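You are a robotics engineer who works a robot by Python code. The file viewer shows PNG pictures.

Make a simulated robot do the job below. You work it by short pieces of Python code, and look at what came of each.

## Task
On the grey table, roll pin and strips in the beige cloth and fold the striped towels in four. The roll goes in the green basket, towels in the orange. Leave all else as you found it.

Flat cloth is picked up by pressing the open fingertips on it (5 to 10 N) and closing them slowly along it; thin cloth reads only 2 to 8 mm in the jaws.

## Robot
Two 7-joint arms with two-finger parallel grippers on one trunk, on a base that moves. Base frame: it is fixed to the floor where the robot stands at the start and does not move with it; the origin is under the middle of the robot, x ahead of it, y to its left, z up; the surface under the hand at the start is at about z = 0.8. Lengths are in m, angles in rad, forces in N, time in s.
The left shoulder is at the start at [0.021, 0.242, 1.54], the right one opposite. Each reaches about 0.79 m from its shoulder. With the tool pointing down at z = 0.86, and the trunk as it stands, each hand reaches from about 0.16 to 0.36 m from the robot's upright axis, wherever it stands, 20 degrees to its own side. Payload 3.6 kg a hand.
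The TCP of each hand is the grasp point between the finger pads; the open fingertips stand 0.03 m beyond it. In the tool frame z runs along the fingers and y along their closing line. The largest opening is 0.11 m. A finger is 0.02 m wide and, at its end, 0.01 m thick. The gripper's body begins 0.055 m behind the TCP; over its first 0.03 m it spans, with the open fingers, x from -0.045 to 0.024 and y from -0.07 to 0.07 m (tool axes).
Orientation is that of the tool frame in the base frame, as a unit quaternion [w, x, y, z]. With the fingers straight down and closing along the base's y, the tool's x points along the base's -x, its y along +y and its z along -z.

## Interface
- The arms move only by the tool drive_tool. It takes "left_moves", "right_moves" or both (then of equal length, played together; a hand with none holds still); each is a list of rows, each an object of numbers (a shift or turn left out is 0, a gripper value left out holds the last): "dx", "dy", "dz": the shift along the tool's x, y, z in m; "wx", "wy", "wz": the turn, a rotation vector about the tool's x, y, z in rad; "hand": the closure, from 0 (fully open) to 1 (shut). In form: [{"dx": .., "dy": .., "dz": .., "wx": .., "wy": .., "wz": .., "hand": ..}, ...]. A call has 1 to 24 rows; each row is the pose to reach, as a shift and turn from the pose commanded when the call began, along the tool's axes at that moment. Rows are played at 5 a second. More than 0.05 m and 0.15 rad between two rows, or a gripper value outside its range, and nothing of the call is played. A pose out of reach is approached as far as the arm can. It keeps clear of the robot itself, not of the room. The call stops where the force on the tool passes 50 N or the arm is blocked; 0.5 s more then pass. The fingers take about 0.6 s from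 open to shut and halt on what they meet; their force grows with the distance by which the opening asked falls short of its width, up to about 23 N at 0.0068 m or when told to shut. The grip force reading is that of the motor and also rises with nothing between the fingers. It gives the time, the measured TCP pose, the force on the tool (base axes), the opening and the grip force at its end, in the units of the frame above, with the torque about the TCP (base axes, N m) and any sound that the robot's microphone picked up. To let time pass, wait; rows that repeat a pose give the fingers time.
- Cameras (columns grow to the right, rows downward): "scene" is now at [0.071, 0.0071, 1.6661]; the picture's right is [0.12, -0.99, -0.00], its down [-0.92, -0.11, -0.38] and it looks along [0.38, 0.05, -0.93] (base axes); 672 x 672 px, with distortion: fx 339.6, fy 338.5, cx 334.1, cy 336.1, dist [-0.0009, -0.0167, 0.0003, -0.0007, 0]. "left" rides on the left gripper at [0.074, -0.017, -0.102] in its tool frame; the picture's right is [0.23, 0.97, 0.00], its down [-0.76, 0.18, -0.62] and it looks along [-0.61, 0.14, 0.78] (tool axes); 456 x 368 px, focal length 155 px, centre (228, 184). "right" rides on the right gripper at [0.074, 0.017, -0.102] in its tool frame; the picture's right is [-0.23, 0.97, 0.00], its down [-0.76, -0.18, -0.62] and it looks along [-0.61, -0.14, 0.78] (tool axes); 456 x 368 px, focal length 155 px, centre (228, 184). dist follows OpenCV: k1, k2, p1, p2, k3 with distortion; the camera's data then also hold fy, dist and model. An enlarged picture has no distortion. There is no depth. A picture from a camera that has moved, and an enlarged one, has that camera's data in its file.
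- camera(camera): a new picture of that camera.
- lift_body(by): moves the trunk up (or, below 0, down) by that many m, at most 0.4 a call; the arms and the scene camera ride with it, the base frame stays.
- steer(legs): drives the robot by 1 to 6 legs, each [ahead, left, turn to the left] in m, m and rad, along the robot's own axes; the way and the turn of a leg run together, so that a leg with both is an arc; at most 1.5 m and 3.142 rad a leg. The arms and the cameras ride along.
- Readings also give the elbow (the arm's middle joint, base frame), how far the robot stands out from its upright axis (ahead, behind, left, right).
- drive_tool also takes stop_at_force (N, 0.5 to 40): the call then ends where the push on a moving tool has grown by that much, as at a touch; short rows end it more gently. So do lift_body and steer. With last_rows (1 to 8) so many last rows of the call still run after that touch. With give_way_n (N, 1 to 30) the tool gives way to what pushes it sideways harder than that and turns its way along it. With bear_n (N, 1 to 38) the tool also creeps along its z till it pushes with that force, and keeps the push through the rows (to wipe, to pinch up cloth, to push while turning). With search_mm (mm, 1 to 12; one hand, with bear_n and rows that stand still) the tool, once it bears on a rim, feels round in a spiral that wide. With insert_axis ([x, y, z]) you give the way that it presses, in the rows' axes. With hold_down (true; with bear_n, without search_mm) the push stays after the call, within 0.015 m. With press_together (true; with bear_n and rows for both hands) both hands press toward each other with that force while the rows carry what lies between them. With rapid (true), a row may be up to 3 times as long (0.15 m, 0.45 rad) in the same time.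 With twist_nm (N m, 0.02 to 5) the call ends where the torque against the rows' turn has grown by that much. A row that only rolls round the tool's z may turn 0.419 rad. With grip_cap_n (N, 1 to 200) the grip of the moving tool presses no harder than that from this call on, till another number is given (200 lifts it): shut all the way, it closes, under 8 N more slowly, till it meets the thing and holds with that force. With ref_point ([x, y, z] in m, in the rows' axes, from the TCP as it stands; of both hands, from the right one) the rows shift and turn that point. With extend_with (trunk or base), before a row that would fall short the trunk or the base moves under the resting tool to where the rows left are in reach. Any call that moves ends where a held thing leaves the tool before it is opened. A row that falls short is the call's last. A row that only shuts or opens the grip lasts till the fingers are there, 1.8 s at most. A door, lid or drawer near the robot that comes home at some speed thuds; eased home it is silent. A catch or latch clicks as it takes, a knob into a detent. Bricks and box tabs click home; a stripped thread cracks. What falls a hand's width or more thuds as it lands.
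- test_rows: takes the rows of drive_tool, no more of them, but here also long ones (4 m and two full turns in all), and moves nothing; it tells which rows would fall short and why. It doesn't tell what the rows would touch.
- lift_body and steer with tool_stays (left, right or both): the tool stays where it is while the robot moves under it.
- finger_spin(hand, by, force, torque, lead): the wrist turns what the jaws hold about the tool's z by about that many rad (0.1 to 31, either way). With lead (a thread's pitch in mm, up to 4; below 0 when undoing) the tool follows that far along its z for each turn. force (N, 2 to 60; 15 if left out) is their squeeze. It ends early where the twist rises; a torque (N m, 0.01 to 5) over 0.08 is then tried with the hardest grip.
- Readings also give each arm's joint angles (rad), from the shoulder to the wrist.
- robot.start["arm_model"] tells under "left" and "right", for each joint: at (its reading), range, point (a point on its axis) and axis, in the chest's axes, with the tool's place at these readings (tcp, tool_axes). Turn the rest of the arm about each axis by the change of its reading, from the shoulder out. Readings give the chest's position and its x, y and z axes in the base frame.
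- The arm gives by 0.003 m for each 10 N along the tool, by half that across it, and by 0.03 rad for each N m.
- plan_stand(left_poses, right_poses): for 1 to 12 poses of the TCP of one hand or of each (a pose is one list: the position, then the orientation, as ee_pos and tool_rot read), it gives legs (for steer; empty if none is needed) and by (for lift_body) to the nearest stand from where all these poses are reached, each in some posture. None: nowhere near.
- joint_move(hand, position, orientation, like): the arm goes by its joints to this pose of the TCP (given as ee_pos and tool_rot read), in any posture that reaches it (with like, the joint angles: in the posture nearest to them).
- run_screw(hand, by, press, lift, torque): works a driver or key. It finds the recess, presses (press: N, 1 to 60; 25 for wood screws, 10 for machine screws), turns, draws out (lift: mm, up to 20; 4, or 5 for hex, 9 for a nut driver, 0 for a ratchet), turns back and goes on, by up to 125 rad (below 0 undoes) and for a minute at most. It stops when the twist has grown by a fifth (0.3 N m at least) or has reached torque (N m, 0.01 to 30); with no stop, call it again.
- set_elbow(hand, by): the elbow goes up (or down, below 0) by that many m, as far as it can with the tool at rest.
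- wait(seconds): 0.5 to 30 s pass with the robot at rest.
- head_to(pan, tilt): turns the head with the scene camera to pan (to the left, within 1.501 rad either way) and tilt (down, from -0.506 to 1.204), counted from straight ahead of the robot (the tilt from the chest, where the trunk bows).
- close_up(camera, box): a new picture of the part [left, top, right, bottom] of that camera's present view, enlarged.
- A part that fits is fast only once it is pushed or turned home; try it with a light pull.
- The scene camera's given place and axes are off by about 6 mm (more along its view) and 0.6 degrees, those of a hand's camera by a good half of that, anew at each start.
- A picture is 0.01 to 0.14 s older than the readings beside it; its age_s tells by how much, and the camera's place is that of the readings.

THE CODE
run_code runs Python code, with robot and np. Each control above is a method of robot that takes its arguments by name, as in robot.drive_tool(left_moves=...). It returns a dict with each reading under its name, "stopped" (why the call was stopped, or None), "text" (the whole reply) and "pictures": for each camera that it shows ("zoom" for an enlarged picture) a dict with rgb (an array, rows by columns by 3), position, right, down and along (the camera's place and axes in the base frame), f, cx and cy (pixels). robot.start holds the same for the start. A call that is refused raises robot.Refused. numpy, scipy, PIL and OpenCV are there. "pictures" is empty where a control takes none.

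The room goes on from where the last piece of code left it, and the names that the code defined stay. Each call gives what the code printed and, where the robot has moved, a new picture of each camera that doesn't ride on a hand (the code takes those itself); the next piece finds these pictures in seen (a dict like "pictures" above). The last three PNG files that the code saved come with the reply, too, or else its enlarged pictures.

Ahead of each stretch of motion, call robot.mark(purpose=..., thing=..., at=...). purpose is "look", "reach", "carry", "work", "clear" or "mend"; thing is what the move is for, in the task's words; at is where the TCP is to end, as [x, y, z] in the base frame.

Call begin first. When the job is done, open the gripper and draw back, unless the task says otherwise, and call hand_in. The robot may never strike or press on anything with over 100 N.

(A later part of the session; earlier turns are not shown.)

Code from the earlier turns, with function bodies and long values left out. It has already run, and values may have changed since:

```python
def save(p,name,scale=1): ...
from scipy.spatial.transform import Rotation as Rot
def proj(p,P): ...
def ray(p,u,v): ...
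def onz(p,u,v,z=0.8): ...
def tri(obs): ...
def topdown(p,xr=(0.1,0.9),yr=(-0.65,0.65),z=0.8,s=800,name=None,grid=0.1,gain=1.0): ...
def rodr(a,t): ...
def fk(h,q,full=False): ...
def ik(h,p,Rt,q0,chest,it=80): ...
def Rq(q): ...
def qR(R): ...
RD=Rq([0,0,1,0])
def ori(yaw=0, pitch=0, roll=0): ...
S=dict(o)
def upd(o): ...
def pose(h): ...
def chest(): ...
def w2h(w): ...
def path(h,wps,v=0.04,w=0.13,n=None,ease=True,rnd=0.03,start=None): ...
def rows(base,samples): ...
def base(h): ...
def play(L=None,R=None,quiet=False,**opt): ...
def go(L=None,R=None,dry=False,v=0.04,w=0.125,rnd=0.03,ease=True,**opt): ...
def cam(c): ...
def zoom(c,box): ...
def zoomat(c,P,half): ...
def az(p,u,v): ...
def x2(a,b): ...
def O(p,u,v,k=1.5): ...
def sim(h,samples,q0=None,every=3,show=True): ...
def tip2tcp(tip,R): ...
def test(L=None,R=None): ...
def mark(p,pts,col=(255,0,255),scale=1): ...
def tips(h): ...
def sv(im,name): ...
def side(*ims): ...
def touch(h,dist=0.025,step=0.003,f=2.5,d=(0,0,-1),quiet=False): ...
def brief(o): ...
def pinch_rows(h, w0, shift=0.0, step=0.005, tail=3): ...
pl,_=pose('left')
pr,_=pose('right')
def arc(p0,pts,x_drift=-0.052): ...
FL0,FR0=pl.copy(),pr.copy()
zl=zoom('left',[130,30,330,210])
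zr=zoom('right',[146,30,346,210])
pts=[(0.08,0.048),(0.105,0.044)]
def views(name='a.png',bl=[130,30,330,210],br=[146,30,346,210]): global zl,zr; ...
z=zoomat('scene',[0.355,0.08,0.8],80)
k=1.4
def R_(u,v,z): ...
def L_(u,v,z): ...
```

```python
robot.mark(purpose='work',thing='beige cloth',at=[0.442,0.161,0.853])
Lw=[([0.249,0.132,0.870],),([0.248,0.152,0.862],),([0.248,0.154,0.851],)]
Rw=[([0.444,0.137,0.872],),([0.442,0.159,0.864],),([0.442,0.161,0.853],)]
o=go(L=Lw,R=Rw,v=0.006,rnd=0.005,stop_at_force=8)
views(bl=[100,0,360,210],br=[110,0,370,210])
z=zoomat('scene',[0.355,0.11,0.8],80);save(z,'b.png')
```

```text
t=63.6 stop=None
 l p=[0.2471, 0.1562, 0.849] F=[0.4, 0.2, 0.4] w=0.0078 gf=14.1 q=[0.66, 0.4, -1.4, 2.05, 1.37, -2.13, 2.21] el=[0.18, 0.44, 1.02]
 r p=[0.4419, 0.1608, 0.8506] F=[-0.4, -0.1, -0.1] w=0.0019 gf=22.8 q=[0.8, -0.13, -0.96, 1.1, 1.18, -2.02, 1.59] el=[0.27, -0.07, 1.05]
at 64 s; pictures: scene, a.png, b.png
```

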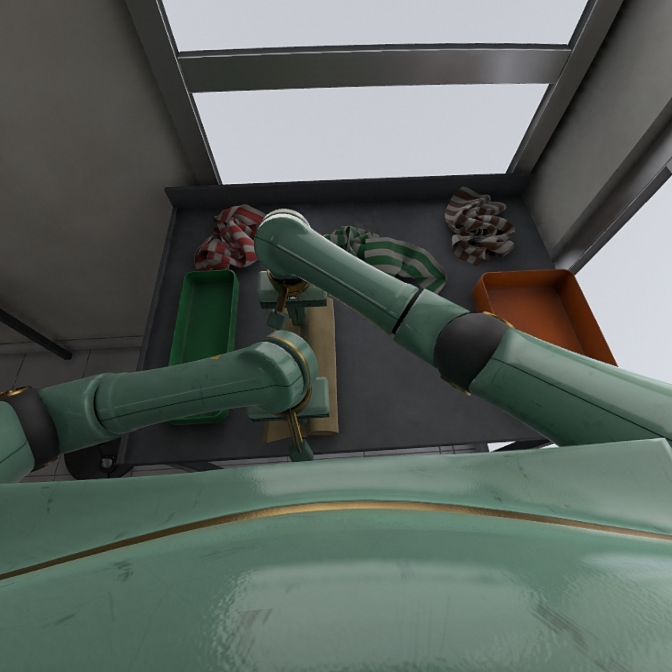

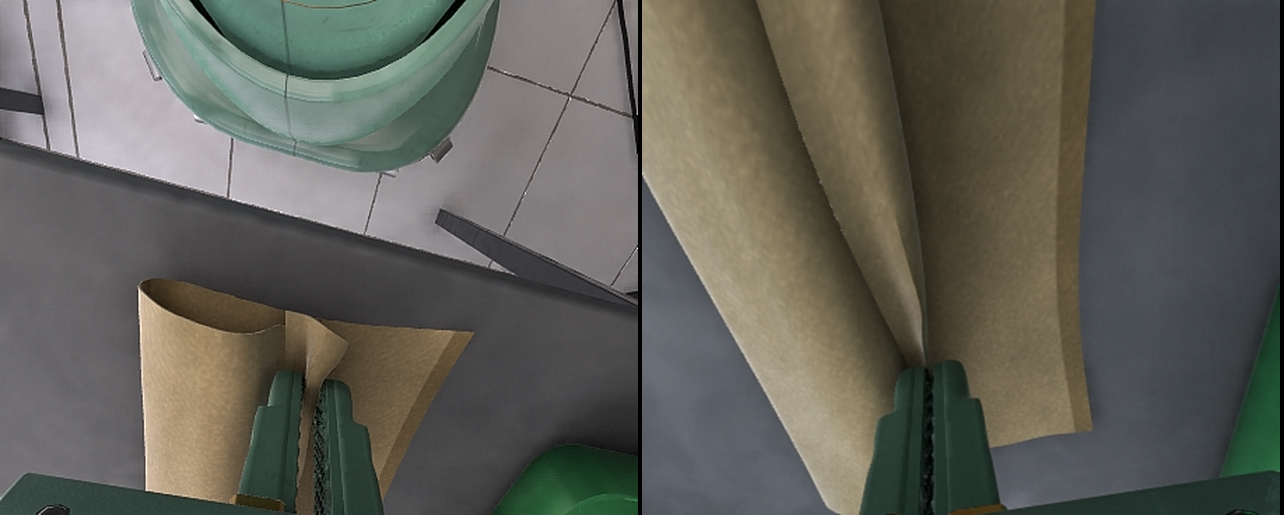

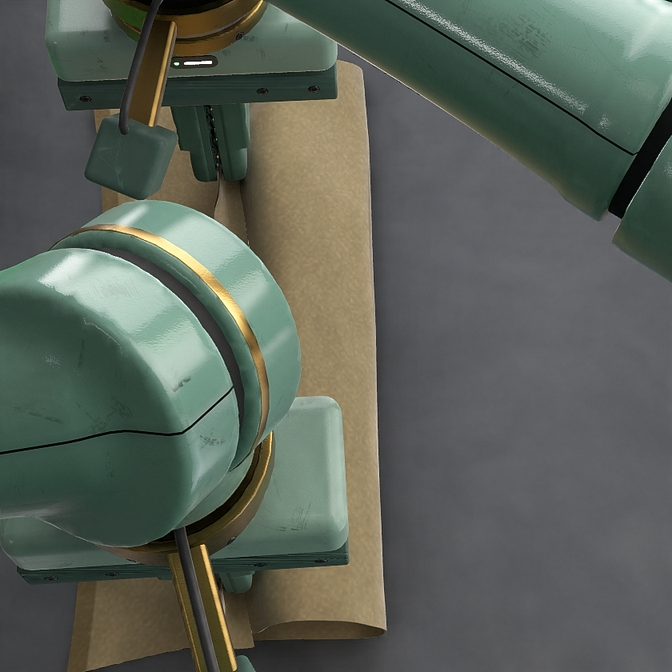

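```python
def rel(h):
    p,R=base(h)
    return [(p+[0,0.003,0],R,w2h(0.012)),(p+[0,0.008,0],R,w2h(0.02)),(p+[0,0.013,0.001],R,w2h(0.026)),(p+[0,0.020,0.003],R,w2h(0.028)),(p+[0,0.027,0.012],R,w2h(0.028)),(p+[0,0.03,0.03],R,w2h(0.028))]
b=rel('left');a=rel('right')
b+=path('left',[([0.27,0.26,0.93],),([0.30,0.36,0.93],ori(3,10))],start=b[-1])
a+=path('right',[([0.43,0.17,0.92],),([0.39,0.03,0.93],ori(3,0,15),w2h(0.06))],start=a[-1])
robot.mark(purpose='clear',thing='beige cloth',at=[0.39,0.03,0.93])
o=play(L=b,R=a)
z=zoomat('scene',[0.355,0.13,0.8],80);save(z,'b.png',1.3)
views(bl=[0,0,260,210],br=[190,0,456,210])
```

```text
t=66.8 stop=None
 l p=[0.2988, 0.3616, 0.9283] F=[0.3, -0.2, -0.2] w=0.0286 gf=0.0 q=[0.61, 1.07, -1.02, 2.35, 1.4, -1.83, 1.71] el=[0.11, 0.6, 1.12]
 r p=[0.3896, 0.0292, 0.928] F=[-0.4, -0.6, -0.3] w=0.0597 gf=0.0 q=[0.51, 0.31, -0.64, 1.94, 1.6, -2.34, 1.76] el=[0.21, -0.22, 1.0]
at 67 s; pictures: scene, b.png, a.png
```

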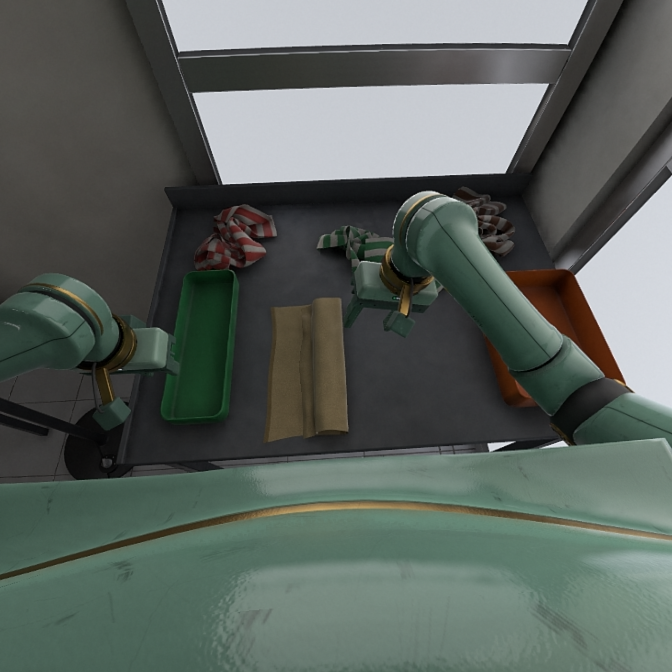

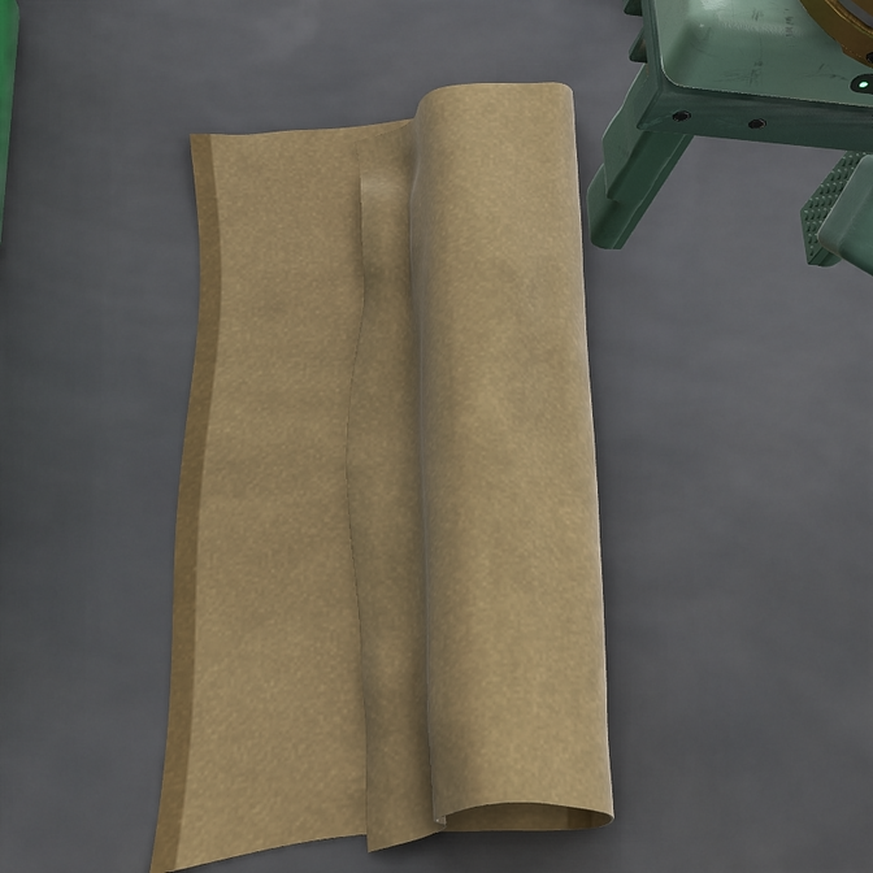

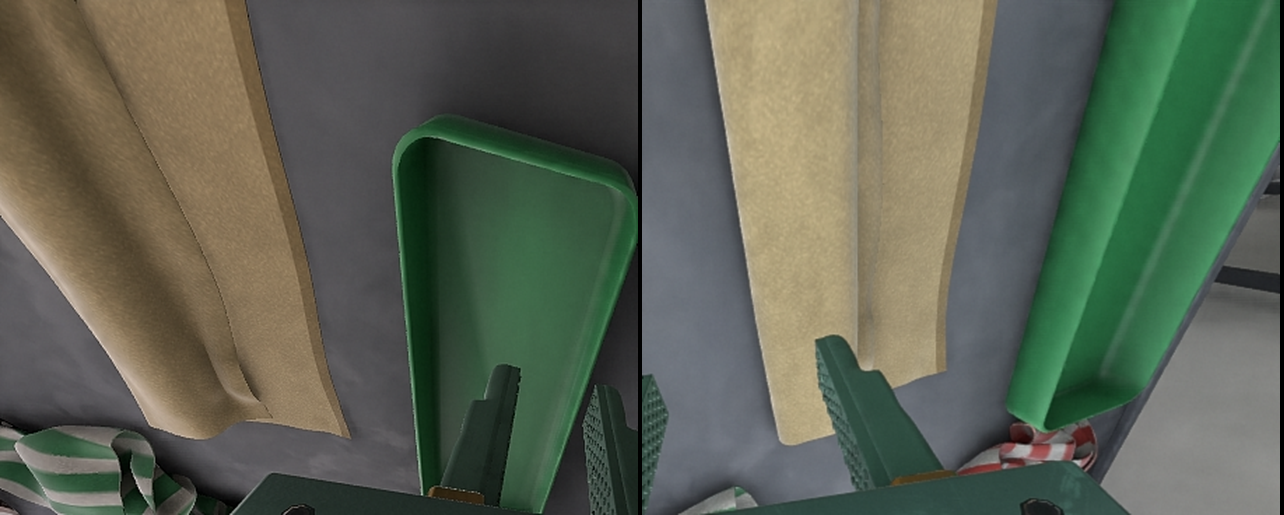

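```python
k=1.3
print([onz(z,u/k,v/k,.819) for u,v in[(413,200),(421,450),(430,750)]],[onz(z,u/k,v/k,.812) for u,v in[(575,110),(594,450),(610,780)]])
print('edge',[onz(z,u/k,v/k,.804) for u,v in[(360,150),(347,450),(367,850)]],'tail',[onz(z,u/k,v/k,.802) for u,v in[(190,134),(181,480),(152,870)]])
k=1.4
print(R_(858,0,.826),R_(858,330,.826))
RL=ori(2.5-90)
robot.mark(purpose='reach',thing='roll',at=[0.355,0.106,0.88])
Lw=[([0.35,0.15,0.92],ori(-70),w2h(0.09)),([0.355,0.106,0.882],RL,w2h(0.10))]
Rw=[([0.40,-0.10,0.93],ori(3,0,15))]
go(L=Lw,R=Rw,dry=True)
```

```text
[array([0.4393, 0.14  , 0.819 ]), array([0.3423, 0.1338, 0.819 ]), array([0.2416, 0.1275, 0.819 ])] [array([0.4825, 0.0813, 0.812 ]), array([0.3455, 0.0753, 0.812 ]), array([0.2343, 0.0712, 0.812 ])]
edge [array([0.4694, 0.1619, 0.804 ]), array([0.3483, 0.1604, 0.804 ]), array([0.2139, 0.1471, 0.804 ])] tail [array([0.4773, 0.2268, 0.802 ]), array([0.3376, 0.2171, 0.802 ]), array([0.2077, 0.214 , 0.802 ])]
[0.278  0.1299 0.826 ] [0.4179 0.1348 0.826 ]
15 rows
TEST: every row is in reach
at 67 s; pictures: scene
```

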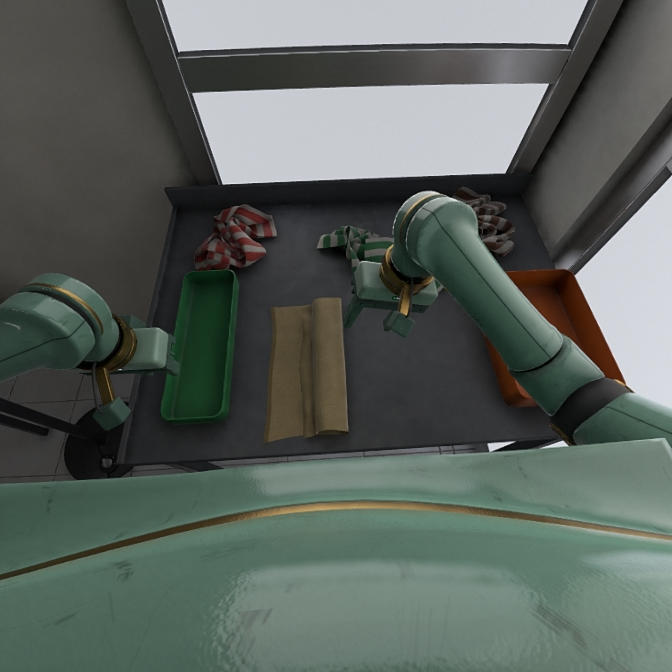

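```python
RL=ori(3-90)
Lw=[([0.35,0.15,0.92],ori(-70),w2h(0.09)),([0.355,0.104,0.89],RL,w2h(0.10)),([0.355,0.104,0.872],)]
o=go(L=Lw,R=Rw)
p,_=base('left')
o=play(L=[(p,RL,None)]*4,bear_n=3)
views(bl=[80,0,380,230],br=[226,0,456,210])
z=zoomat('scene',[0.355,0.13,0.8],80);save(z,'b.png')
```

```text
t=70.7 stop=None
 l p=[0.3546, 0.106, 0.8689] F=[0.1, -0.1, 0.1] w=0.1007 gf=0.0 q=[0.84, 0.16, -1.3, 1.64, 1.48, -2.1, 0.44] el=[0.24, 0.37, 1.04]
 r p=[0.4002, -0.1002, 0.9271] F=[-0.5, -0.6, -0.2] w=0.0597 gf=0.1 q=[0.38, 0.58, -0.38, 1.99, 1.74, -2.28, 1.49] el=[0.17, -0.3, 1.02]
t=71.9 stop=None
 l p=[0.3545, 0.1061, 0.865] F=[0.2, -0.1, -0.2] w=0.1007 gf=0.1 q=[0.83, 0.16, -1.3, 1.64, 1.47, -2.09, 0.43] el=[0.24, 0.37, 1.04]
 r p=[0.4003, -0.1001, 0.9271] F=[-0.5, -0.6, -0.2] w=0.0597 gf=0.0 q=[0.38, 0.57, -0.38, 1.99, 1.74, -2.28, 1.49] el=[0.17, -0.3, 1.02]
at 72 s; pictures: scene, a.png, b.png
```

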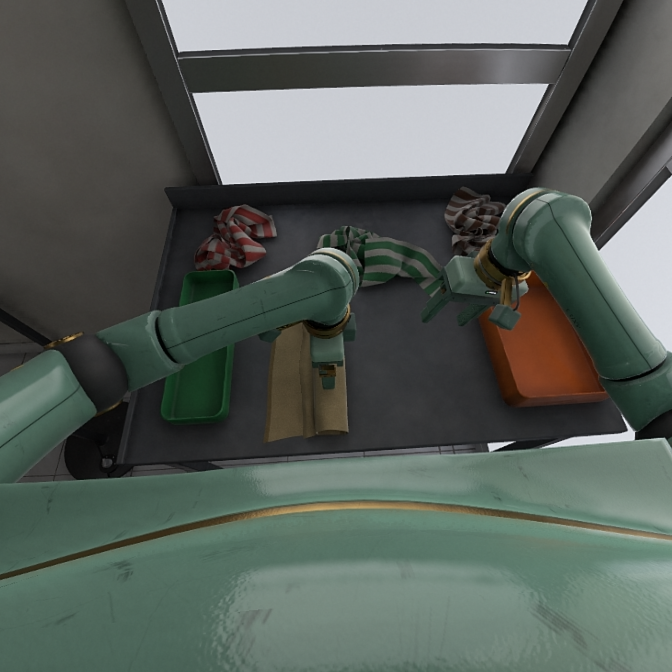

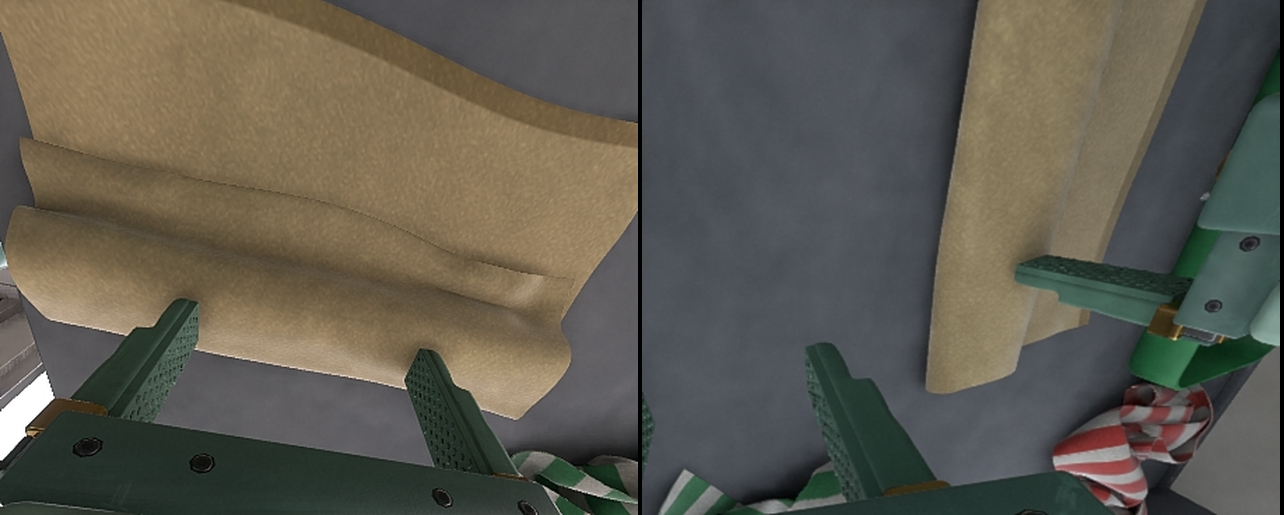

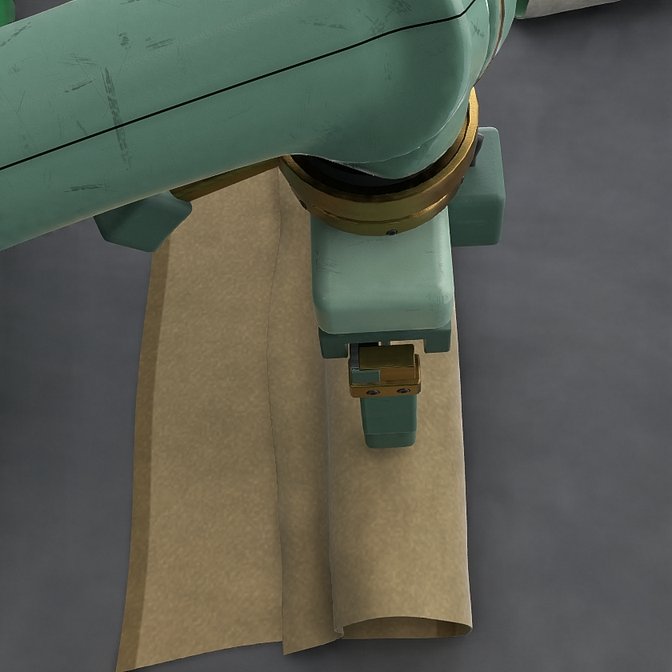

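```python
def base(h):
    p,R=pose(h)
    F=np.array(S[h+'_wrist_force'],float);fz=F@R[:,2]
    if fz<-2.5: p=p-R[:,2]*fz*0.0003
    return p,R
def stroke(dist=0.056,still=3,f=3.5,flat=0.036,step=0.004):
    p,R=base('left');d=np.array([-0.052,0.9986,0]);n=int(round(dist/step));sm=[(p,R,None)]*still
    for i in range(1,n+1):
        s=dist*i/n;ph=max(0,s-flat)/(2*0.019)
        sm.append((p+d*s-np.array([0,0,0.019*(1-np.cos(ph))]),R,None))
    return play(L=sm,bear_n=f)
robot.mark(purpose='work',thing='roll',at=[0.352,0.162,0.862])
o=stroke()
views(bl=[80,0,380,230],br=[226,0,456,210])
z=zoomat('scene',[0.33,0.15,0.8],80);save(z,'b.png')
```

```text
t=75.7 stop=None
 l p=[0.352, 0.162, 0.8586] F=[0.3, -0.3, 0.0] w=0.0999 gf=0.0 q=[0.8, 0.33, -1.27, 1.75, 1.47, -2.05, 0.36] el=[0.23, 0.42, 1.04]
 r p=[0.4003, -0.1, 0.9271] F=[-0.4, -0.6, -0.2] w=0.0597 gf=0.1 q=[0.38, 0.58, -0.38, 1.99, 1.74, -2.28, 1.49] el=[0.17, -0.3, 1.02]
at 76 s; pictures: scene, a.png, b.png
```

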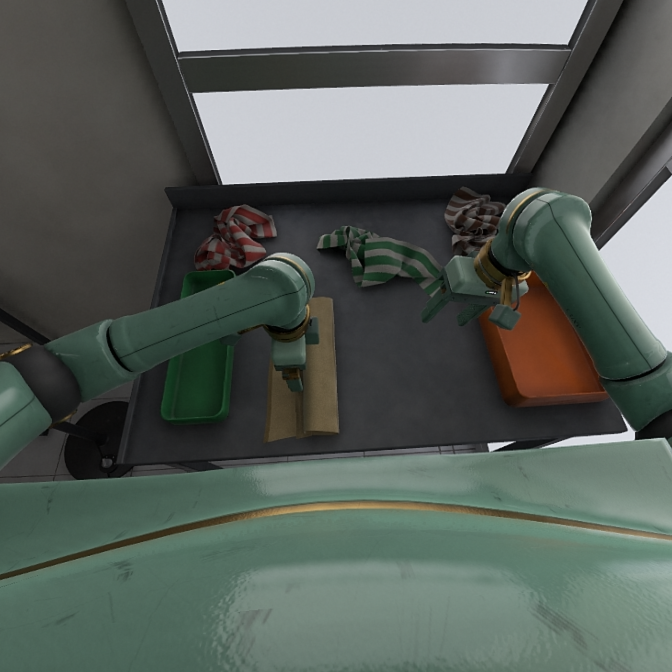

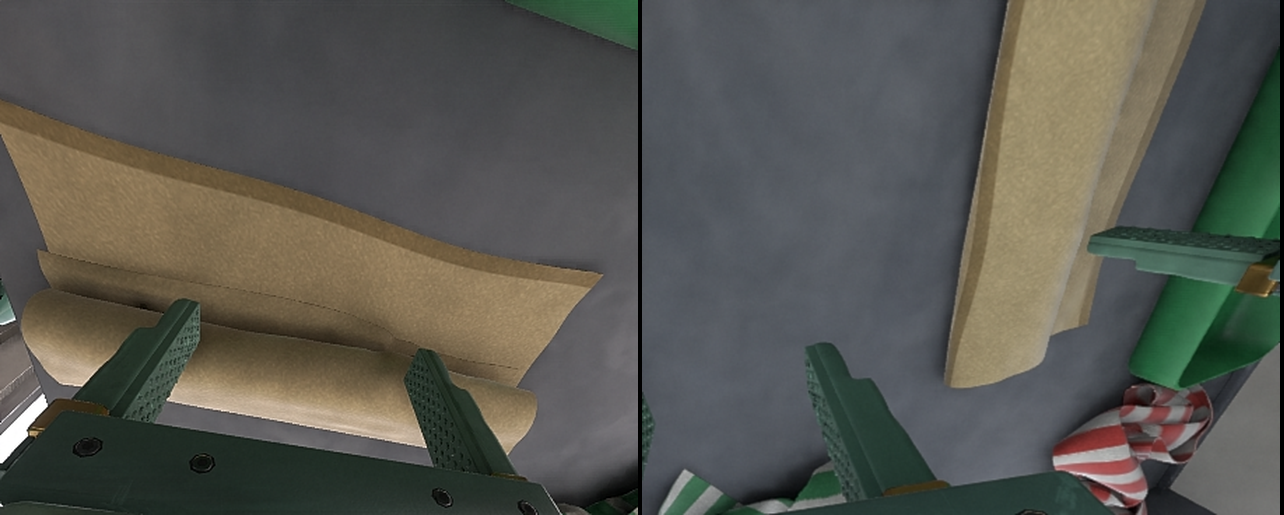

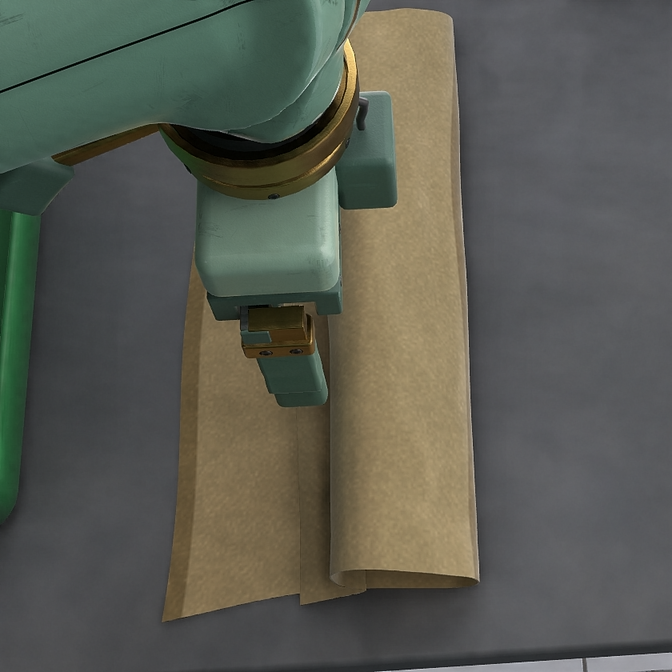

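```python
print([onz(z,u,v,.819) for u,v in[(329,400),(331,560)]],[onz(z,u,v,.815) for u,v in[(455,40),(468,300),(479,570)]],onz(z,300,600,.803),onz(z,163,621,.802))
z2=zoomat('scene',[0.235,0.12,0.81],30);sv((255*(z2['rgb']/255)**0.7).astype(np.uint8),'a.png')
z3_=zoom('right',[300,60,456,186]);save(z3_,'b.png',1.6)
```

```text
[array([0.2942, 0.1499, 0.819 ]), array([0.2275, 0.1459, 0.819 ])] [array([0.4765, 0.098 , 0.815 ]), array([0.3416, 0.0913, 0.815 ]), array([0.2248, 0.0865, 0.815 ])] [0.2147 0.1592 0.803 ] [0.2063 0.2144 0.802 ]
at 76 s; pictures: a.png, b.png
```

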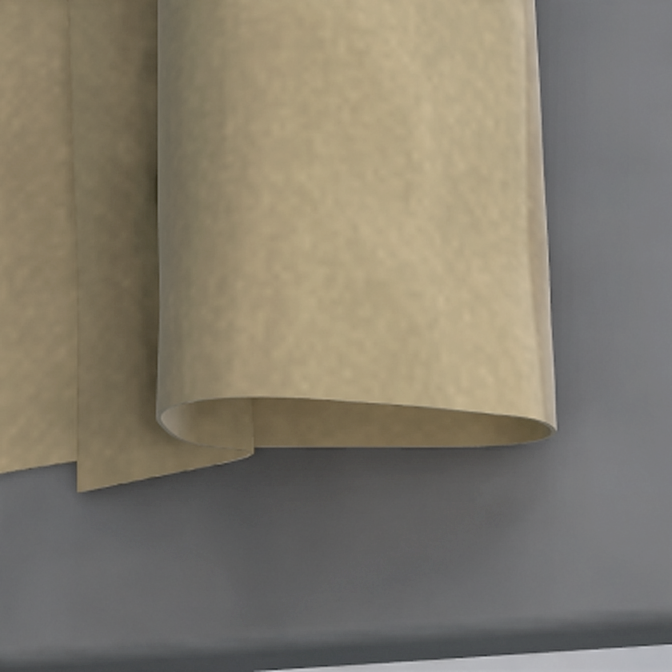

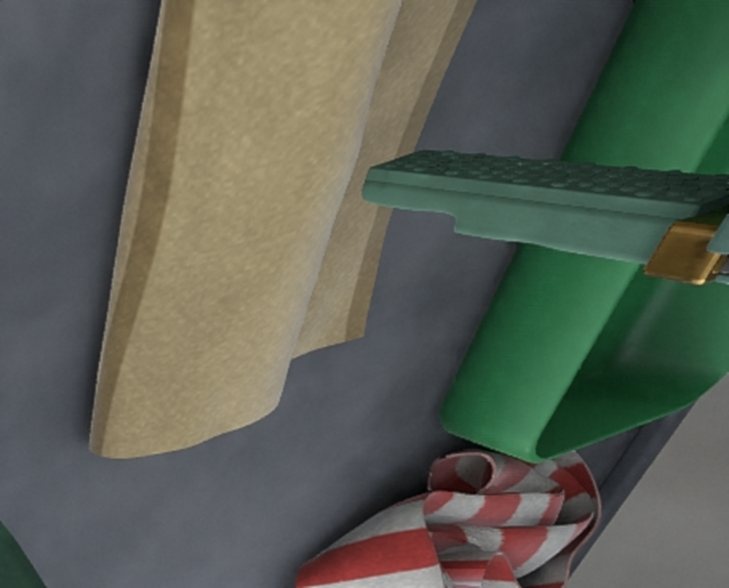

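```python
def Rz(d): return Rot.from_euler('z',d,degrees=True).as_matrix()
def Rx(d): return Rot.from_euler('x',d,degrees=True).as_matrix()
def Ry(d): return Rot.from_euler('y',d,degrees=True).as_matrix()
RT=Rz(3)@Rx(67)@Rz(-90)@RD
coff=np.array([-0.009,0,0.028])
def c2tcp(c): return np.array(c,float)-RT@coff
pl,_=pose('left')
Lw=[(pl+[0,0.005,0.04],),([0.32,0.36,0.93],ori(3,10),w2h(0.075))]
Rw=[([0.37,0.0,0.92],Rz(3)@Rx(50)@Rz(-60)@RD,w2h(0.09)),(c2tcp([0.355,0.115,0.865]),RT,w2h(0.10)),(c2tcp([0.355,0.126,0.845]),)]
a=path('right',Rw);q,ey=sim('right',a,every=4)
a2=path('right',[(c2tcp([0.35,0.229,0.819]),)],start=a[-1]);sim('right',a2,q0=q)
test(R=a+a2);go(L=Lw,R=Rw,dry=True)
```

```text
r 0 [ 0.399 -0.094  0.927] el [ 0.17 -0.3   1.02] q [ 0.38  0.57 -0.39  1.97  1.76 -2.26  1.54] err 0.0003
r 4 [ 0.387 -0.055  0.924] el [ 0.16 -0.29  1.01] q [ 0.34  0.51 -0.35  1.92  1.84 -2.12  1.81] err 0.0000
r 8 [ 0.374 -0.015  0.921] el [ 0.13 -0.26  0.98] q [ 0.22  0.41 -0.26  1.92  1.81 -1.91  2.04] err 0.0000
r 12 [0.363 0.049 0.901] el [ 0.1  -0.21  0.96] q [ 0.13  0.24 -0.25  1.81  1.75 -1.73  2.21] err 0.0000
r 16 [0.356 0.104 0.864] el [ 0.09 -0.16  0.96] q [ 0.1   0.07 -0.25  1.62  1.69 -1.6   2.19] err 0.0000
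r 0 [0.355 0.128 0.858] el [ 0.09 -0.14  0.96] q [ 0.11  0.02 -0.28  1.58  1.63 -1.56  2.17] err 0.0000
r 3 [0.351 0.207 0.838] el [ 0.1  -0.09  0.96] q [ 0.15 -0.16 -0.33  1.38  1.45 -1.43  2.06] err 0.0000
TEST: every row is in reach
18 rows
TEST: every row is in reach
at 76 s; pictures: scene
```

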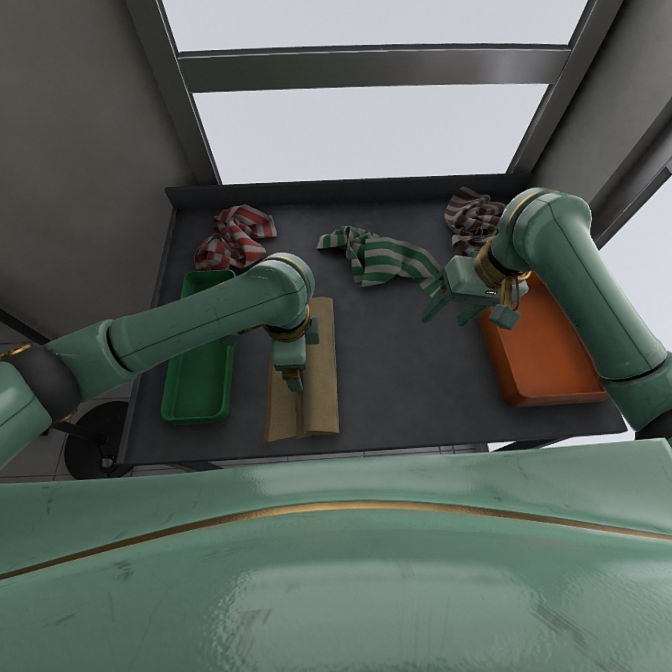

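```python
robot.mark(purpose='reach',thing='roll',at=c2tcp([0.355,0.126,0.845]).tolist())
o=go(L=Lw,R=Rw,rnd=0.02)
views(bl=[0,0,260,210],br=[120,40,360,230])
z=zoomat('scene',[0.355,0.12,0.8],80);save(z,'b.png')
```

```text
t=79.9 stop=None
 l p=[0.3187, 0.3597, 0.9302] F=[0.2, 0.0, 0.2] w=0.0740 gf=0.0 q=[0.66, 1.03, -1.01, 2.3, 1.43, -1.85, 1.69] el=[0.12, 0.6, 1.12]
 r p=[0.3572, 0.1037, 0.8642] F=[-1.3, -2.2, -0.9] w=0.1007 gf=0.0 q=[0.1, 0.07, -0.25, 1.62, 1.7, -1.6, 2.19] el=[0.09, -0.16, 0.95]
at 80 s; pictures: scene, a.png, b.png
```

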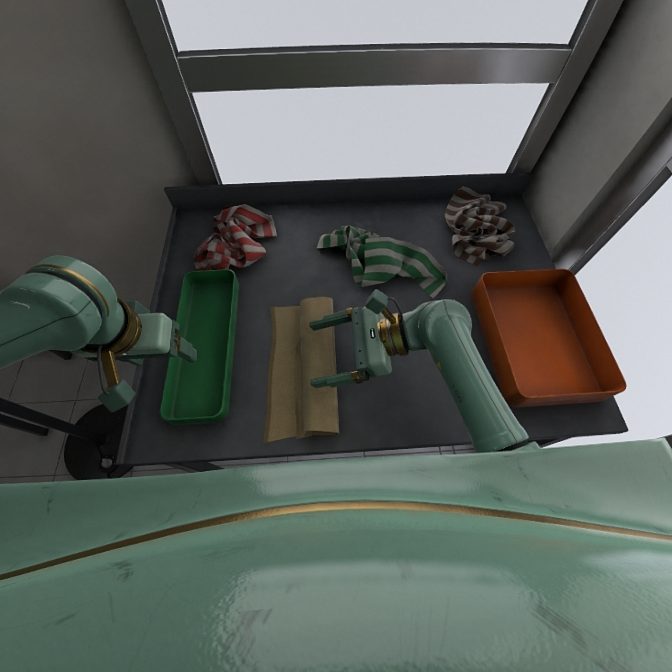

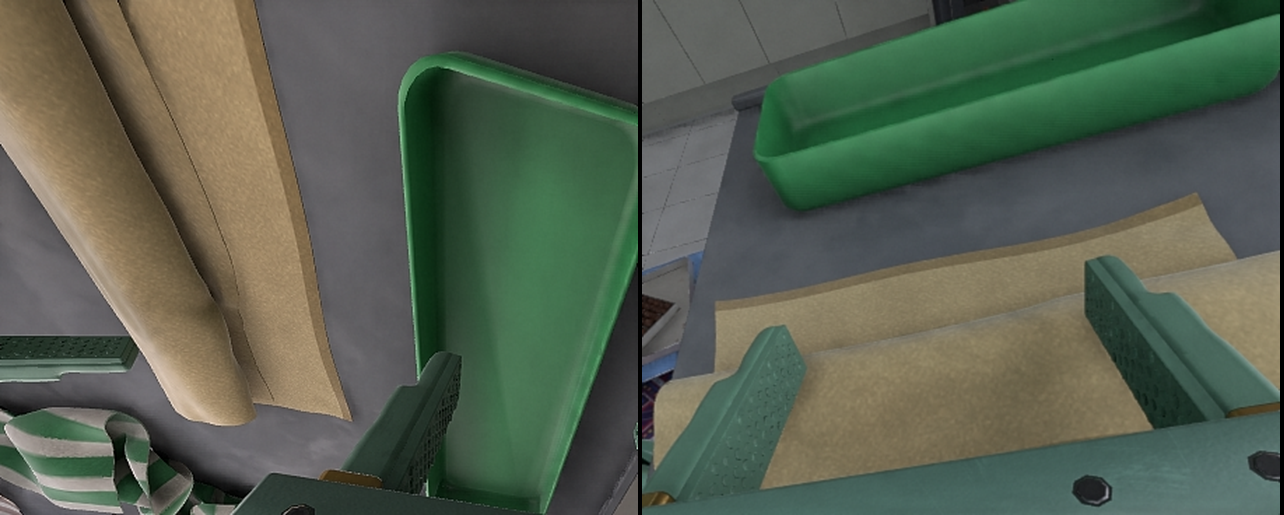

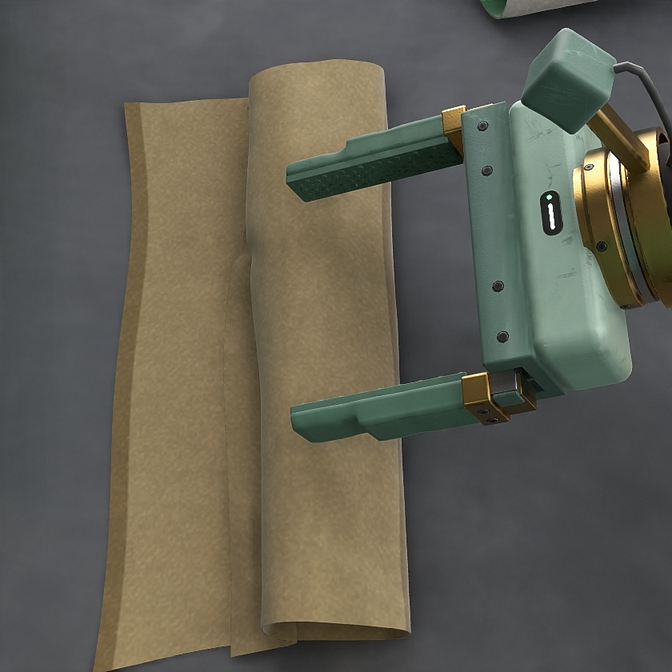

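```python
o=touch('right',dist=0.016,step=0.002,f=2.0)
def base(h): return pose(h)
al=np.radians(23);dY=np.array([-0.052,0.9986,0]);dZ=np.array([0,0,1.])
def tstroke(phase1,s,f=4,step=0.0035):
    p,R=pose('right');sm=[(p,R,None)]
    if phase1:
        for ph in np.linspace(0,al,6)[1:]:
            sm.append((p+dY*0.019*(ph+np.sin(ph))-dZ*0.019*(1-np.cos(ph)),R,None))
    p1=sm[-1][0];D=s*((1+np.cos(al))*dY-np.sin(al)*dZ);n=int(np.ceil(np.linalg.norm(D)/step))
    sm+=[(p1+D*(i+1)/n,R,None) for i in range(n)]
    return play(R=sm,bear_n=f,insert_axis=(R.T@np.array([0,0,-1.])).tolist())
robot.mark(purpose='work',thing='roll',at=[0.354,0.16,0.845])
o=tstroke(True,0.022)
views(bl=[0,0,260,210],br=[120,40,360,230])
z=zoomat('scene',[0.355,0.15,0.8],80);save(z,'b.png')
```

```text
t=81.8 stop=stopped in row 7 (right hand): the force on the tool changed by as much as was asked; the commanded pose now lies on the row's line, as far along as the tool got
 l p=[0.3185, 0.3596, 0.9302] F=[0.3, 0.0, 0.1] w=0.0740 gf=0.1 q=[0.66, 1.03, -1.01, 2.3, 1.43, -1.85, 1.69] el=[0.12, 0.6, 1.12]
 r p=[0.3579, 0.1041, 0.8549] F=[-1.5, -2.5, 0.8] w=0.0975 gf=0.0 q=[0.1, 0.06, -0.25, 1.58, 1.7, -1.58, 2.15] el=[0.09, -0.16, 0.95]
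 !! stopped in row 7 (right hand): the force on the tool changed by as much as was asked; the commanded pose now lies on the row's line, as far along as the tool got
t=86.1 stop=None
 l p=[0.3185, 0.3596, 0.9302] F=[0.2, 0.0, 0.1] w=0.0740 gf=0.0 q=[0.66, 1.03, -1.01, 2.3, 1.43, -1.85, 1.69] el=[0.12, 0.6, 1.12]
 r p=[0.3541, 0.1609, 0.8455] F=[-1.3, -2.2, 1.8] w=0.1004 gf=0.1 q=[0.12, -0.04, -0.31, 1.49, 1.57, -1.49, 2.11] el=[0.1, -0.12, 0.96]
at 86 s; pictures: scene, a.png, b.png
```

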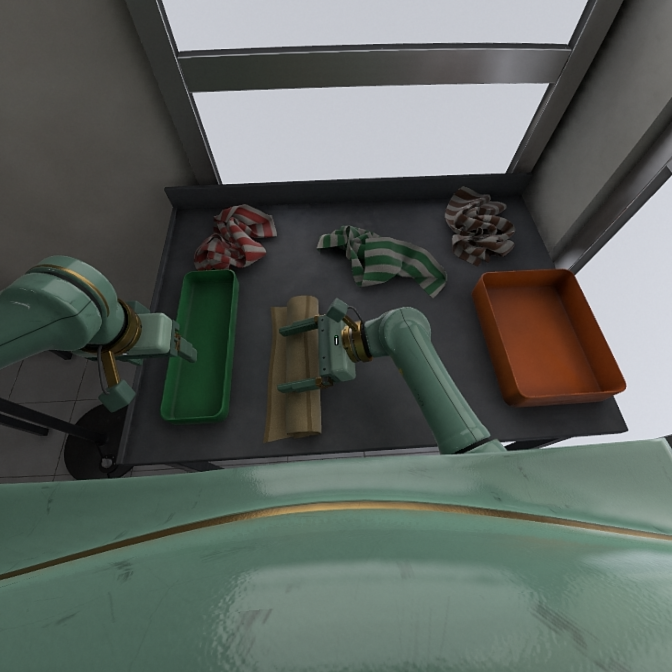

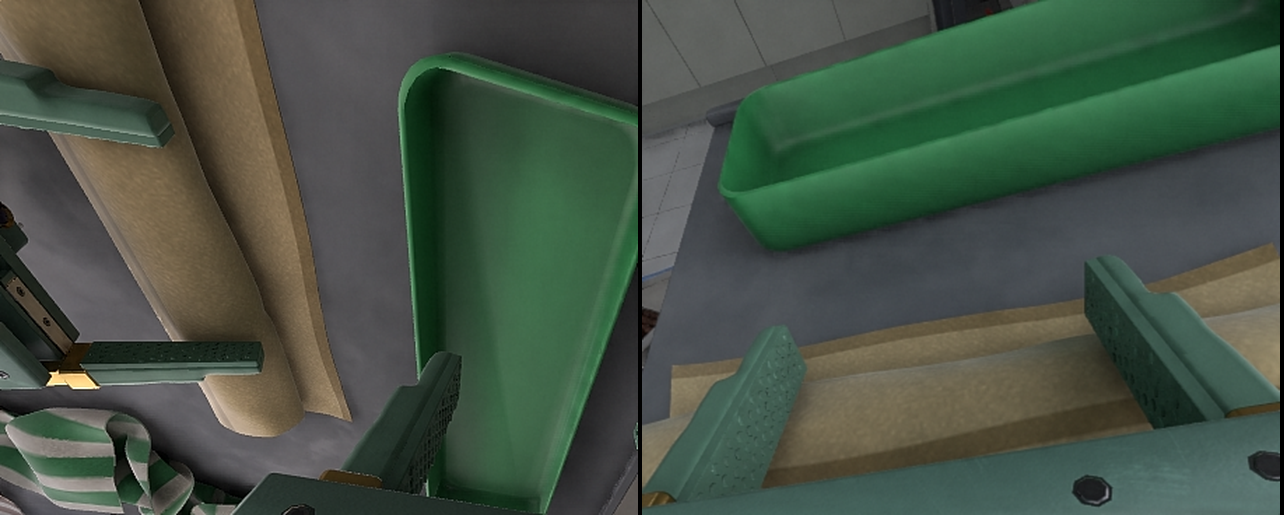

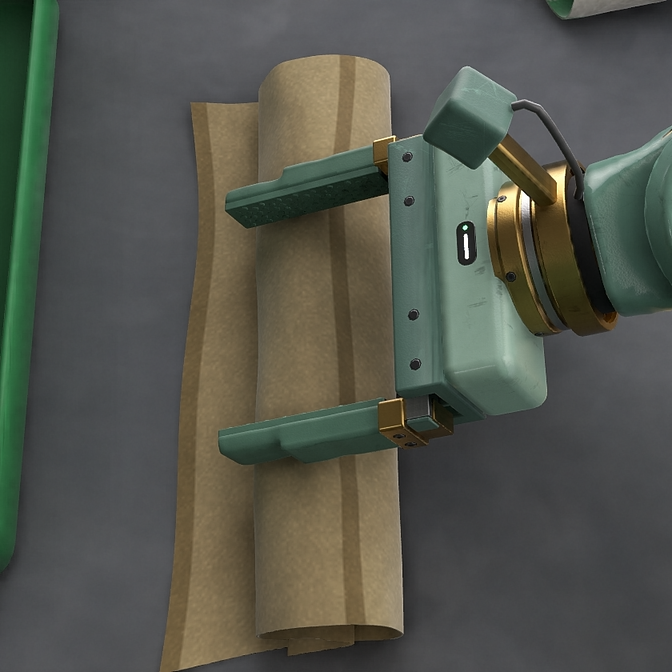

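```python
robot.mark(purpose='work',thing='roll',at=[0.352,0.20,0.837])
o=tstroke(False,0.021)
views(bl=[0,0,260,210],br=[120,40,360,230])
z=zoomat('scene',[0.355,0.17,0.8],80);save(z,'b.png')
```

```text
t=89.1 stop=None
 l p=[0.3187, 0.3598, 0.9302] F=[0.3, -0.1, 0.1] w=0.0740 gf=0.0 q=[0.66, 1.03, -1.01, 2.3, 1.44, -1.85, 1.69] el=[0.12, 0.6, 1.12]
 r p=[0.3521, 0.2012, 0.8364] F=[-0.9, -1.8, 2.1] w=0.0996 gf=0.0 q=[0.16, -0.09, -0.39, 1.4, 1.49, -1.37, 2.07] el=[0.11, -0.1, 0.96]
at 89 s; pictures: scene, a.png, b.png
```

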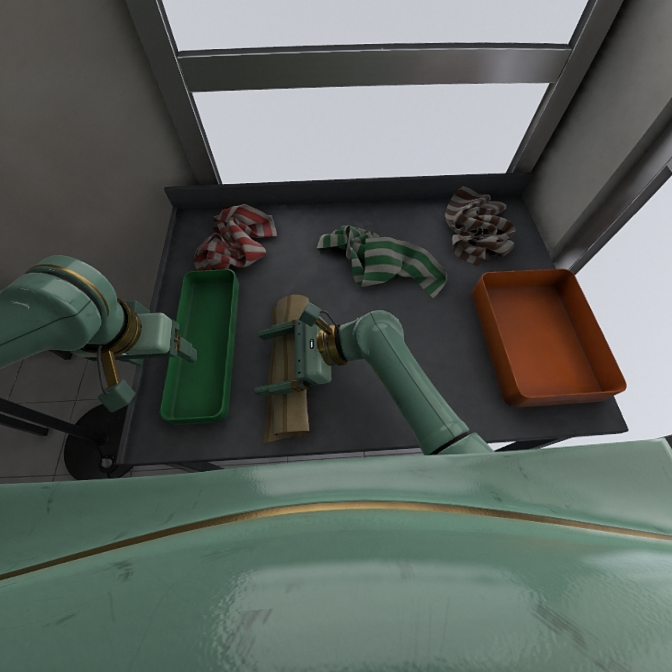

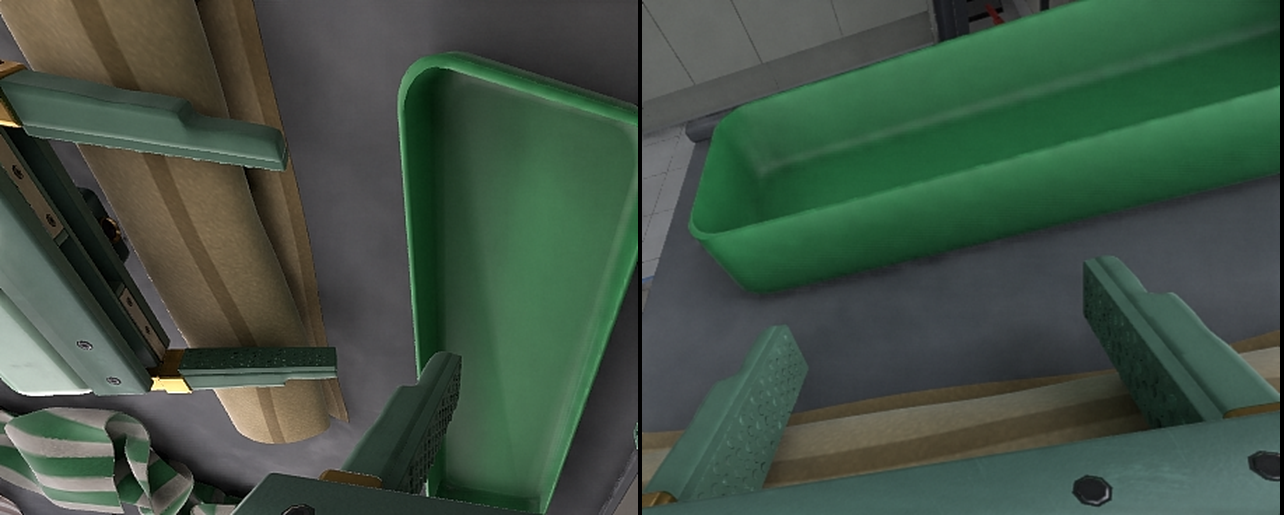

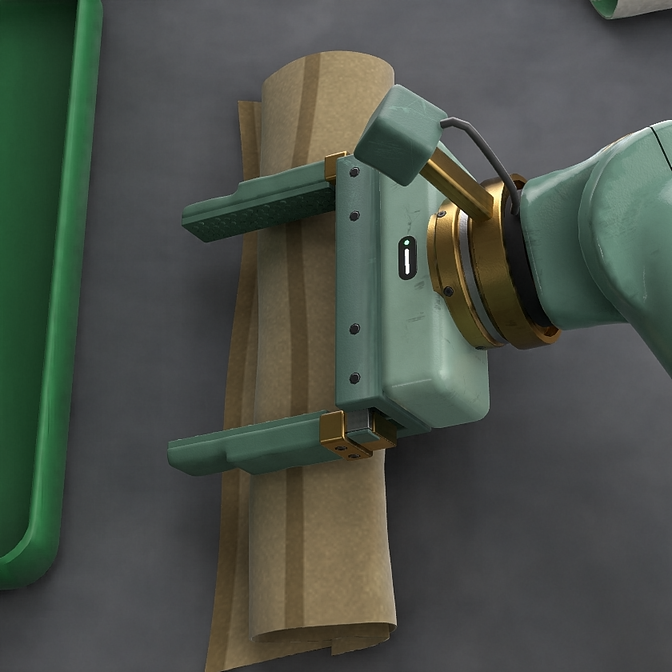

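```python
pr,_=pose('right')
robot.mark(purpose='work',thing='roll',at=c2tcp([0.352,0.17,0.855]).tolist())
o=go(R=[(pr+[0,0,0.010],),(pr+[0,-0.012,0.028],),(c2tcp([0.352,0.17,0.856]),RT)],v=0.012,rnd=0.008)
views(bl=[0,0,260,210],br=[120,40,360,230])
z=zoomat('scene',[0.355,0.17,0.8],80);save(z,'b.png')
z2=zoomat('scene',[0.235,0.17,0.81],30);sv((255*(z2['rgb']/255)**0.7).astype(np.uint8),'c.png')
```

```text
t=91.2 stop=None
 l p=[0.3186, 0.3597, 0.9302] F=[0.4, -0.1, 0.1] w=0.0740 gf=0.0 q=[0.66, 1.03, -1.01, 2.3, 1.44, -1.85, 1.69] el=[0.12, 0.6, 1.12]
 r p=[0.353, 0.1476, 0.8743] F=[-1.4, -2.0, -0.8] w=0.0996 gf=0.1 q=[0.13, 0.06, -0.38, 1.62, 1.62, -1.47, 2.22] el=[0.1, -0.15, 0.96]
at 91 s; pictures: scene, a.png, b.png, c.png
```

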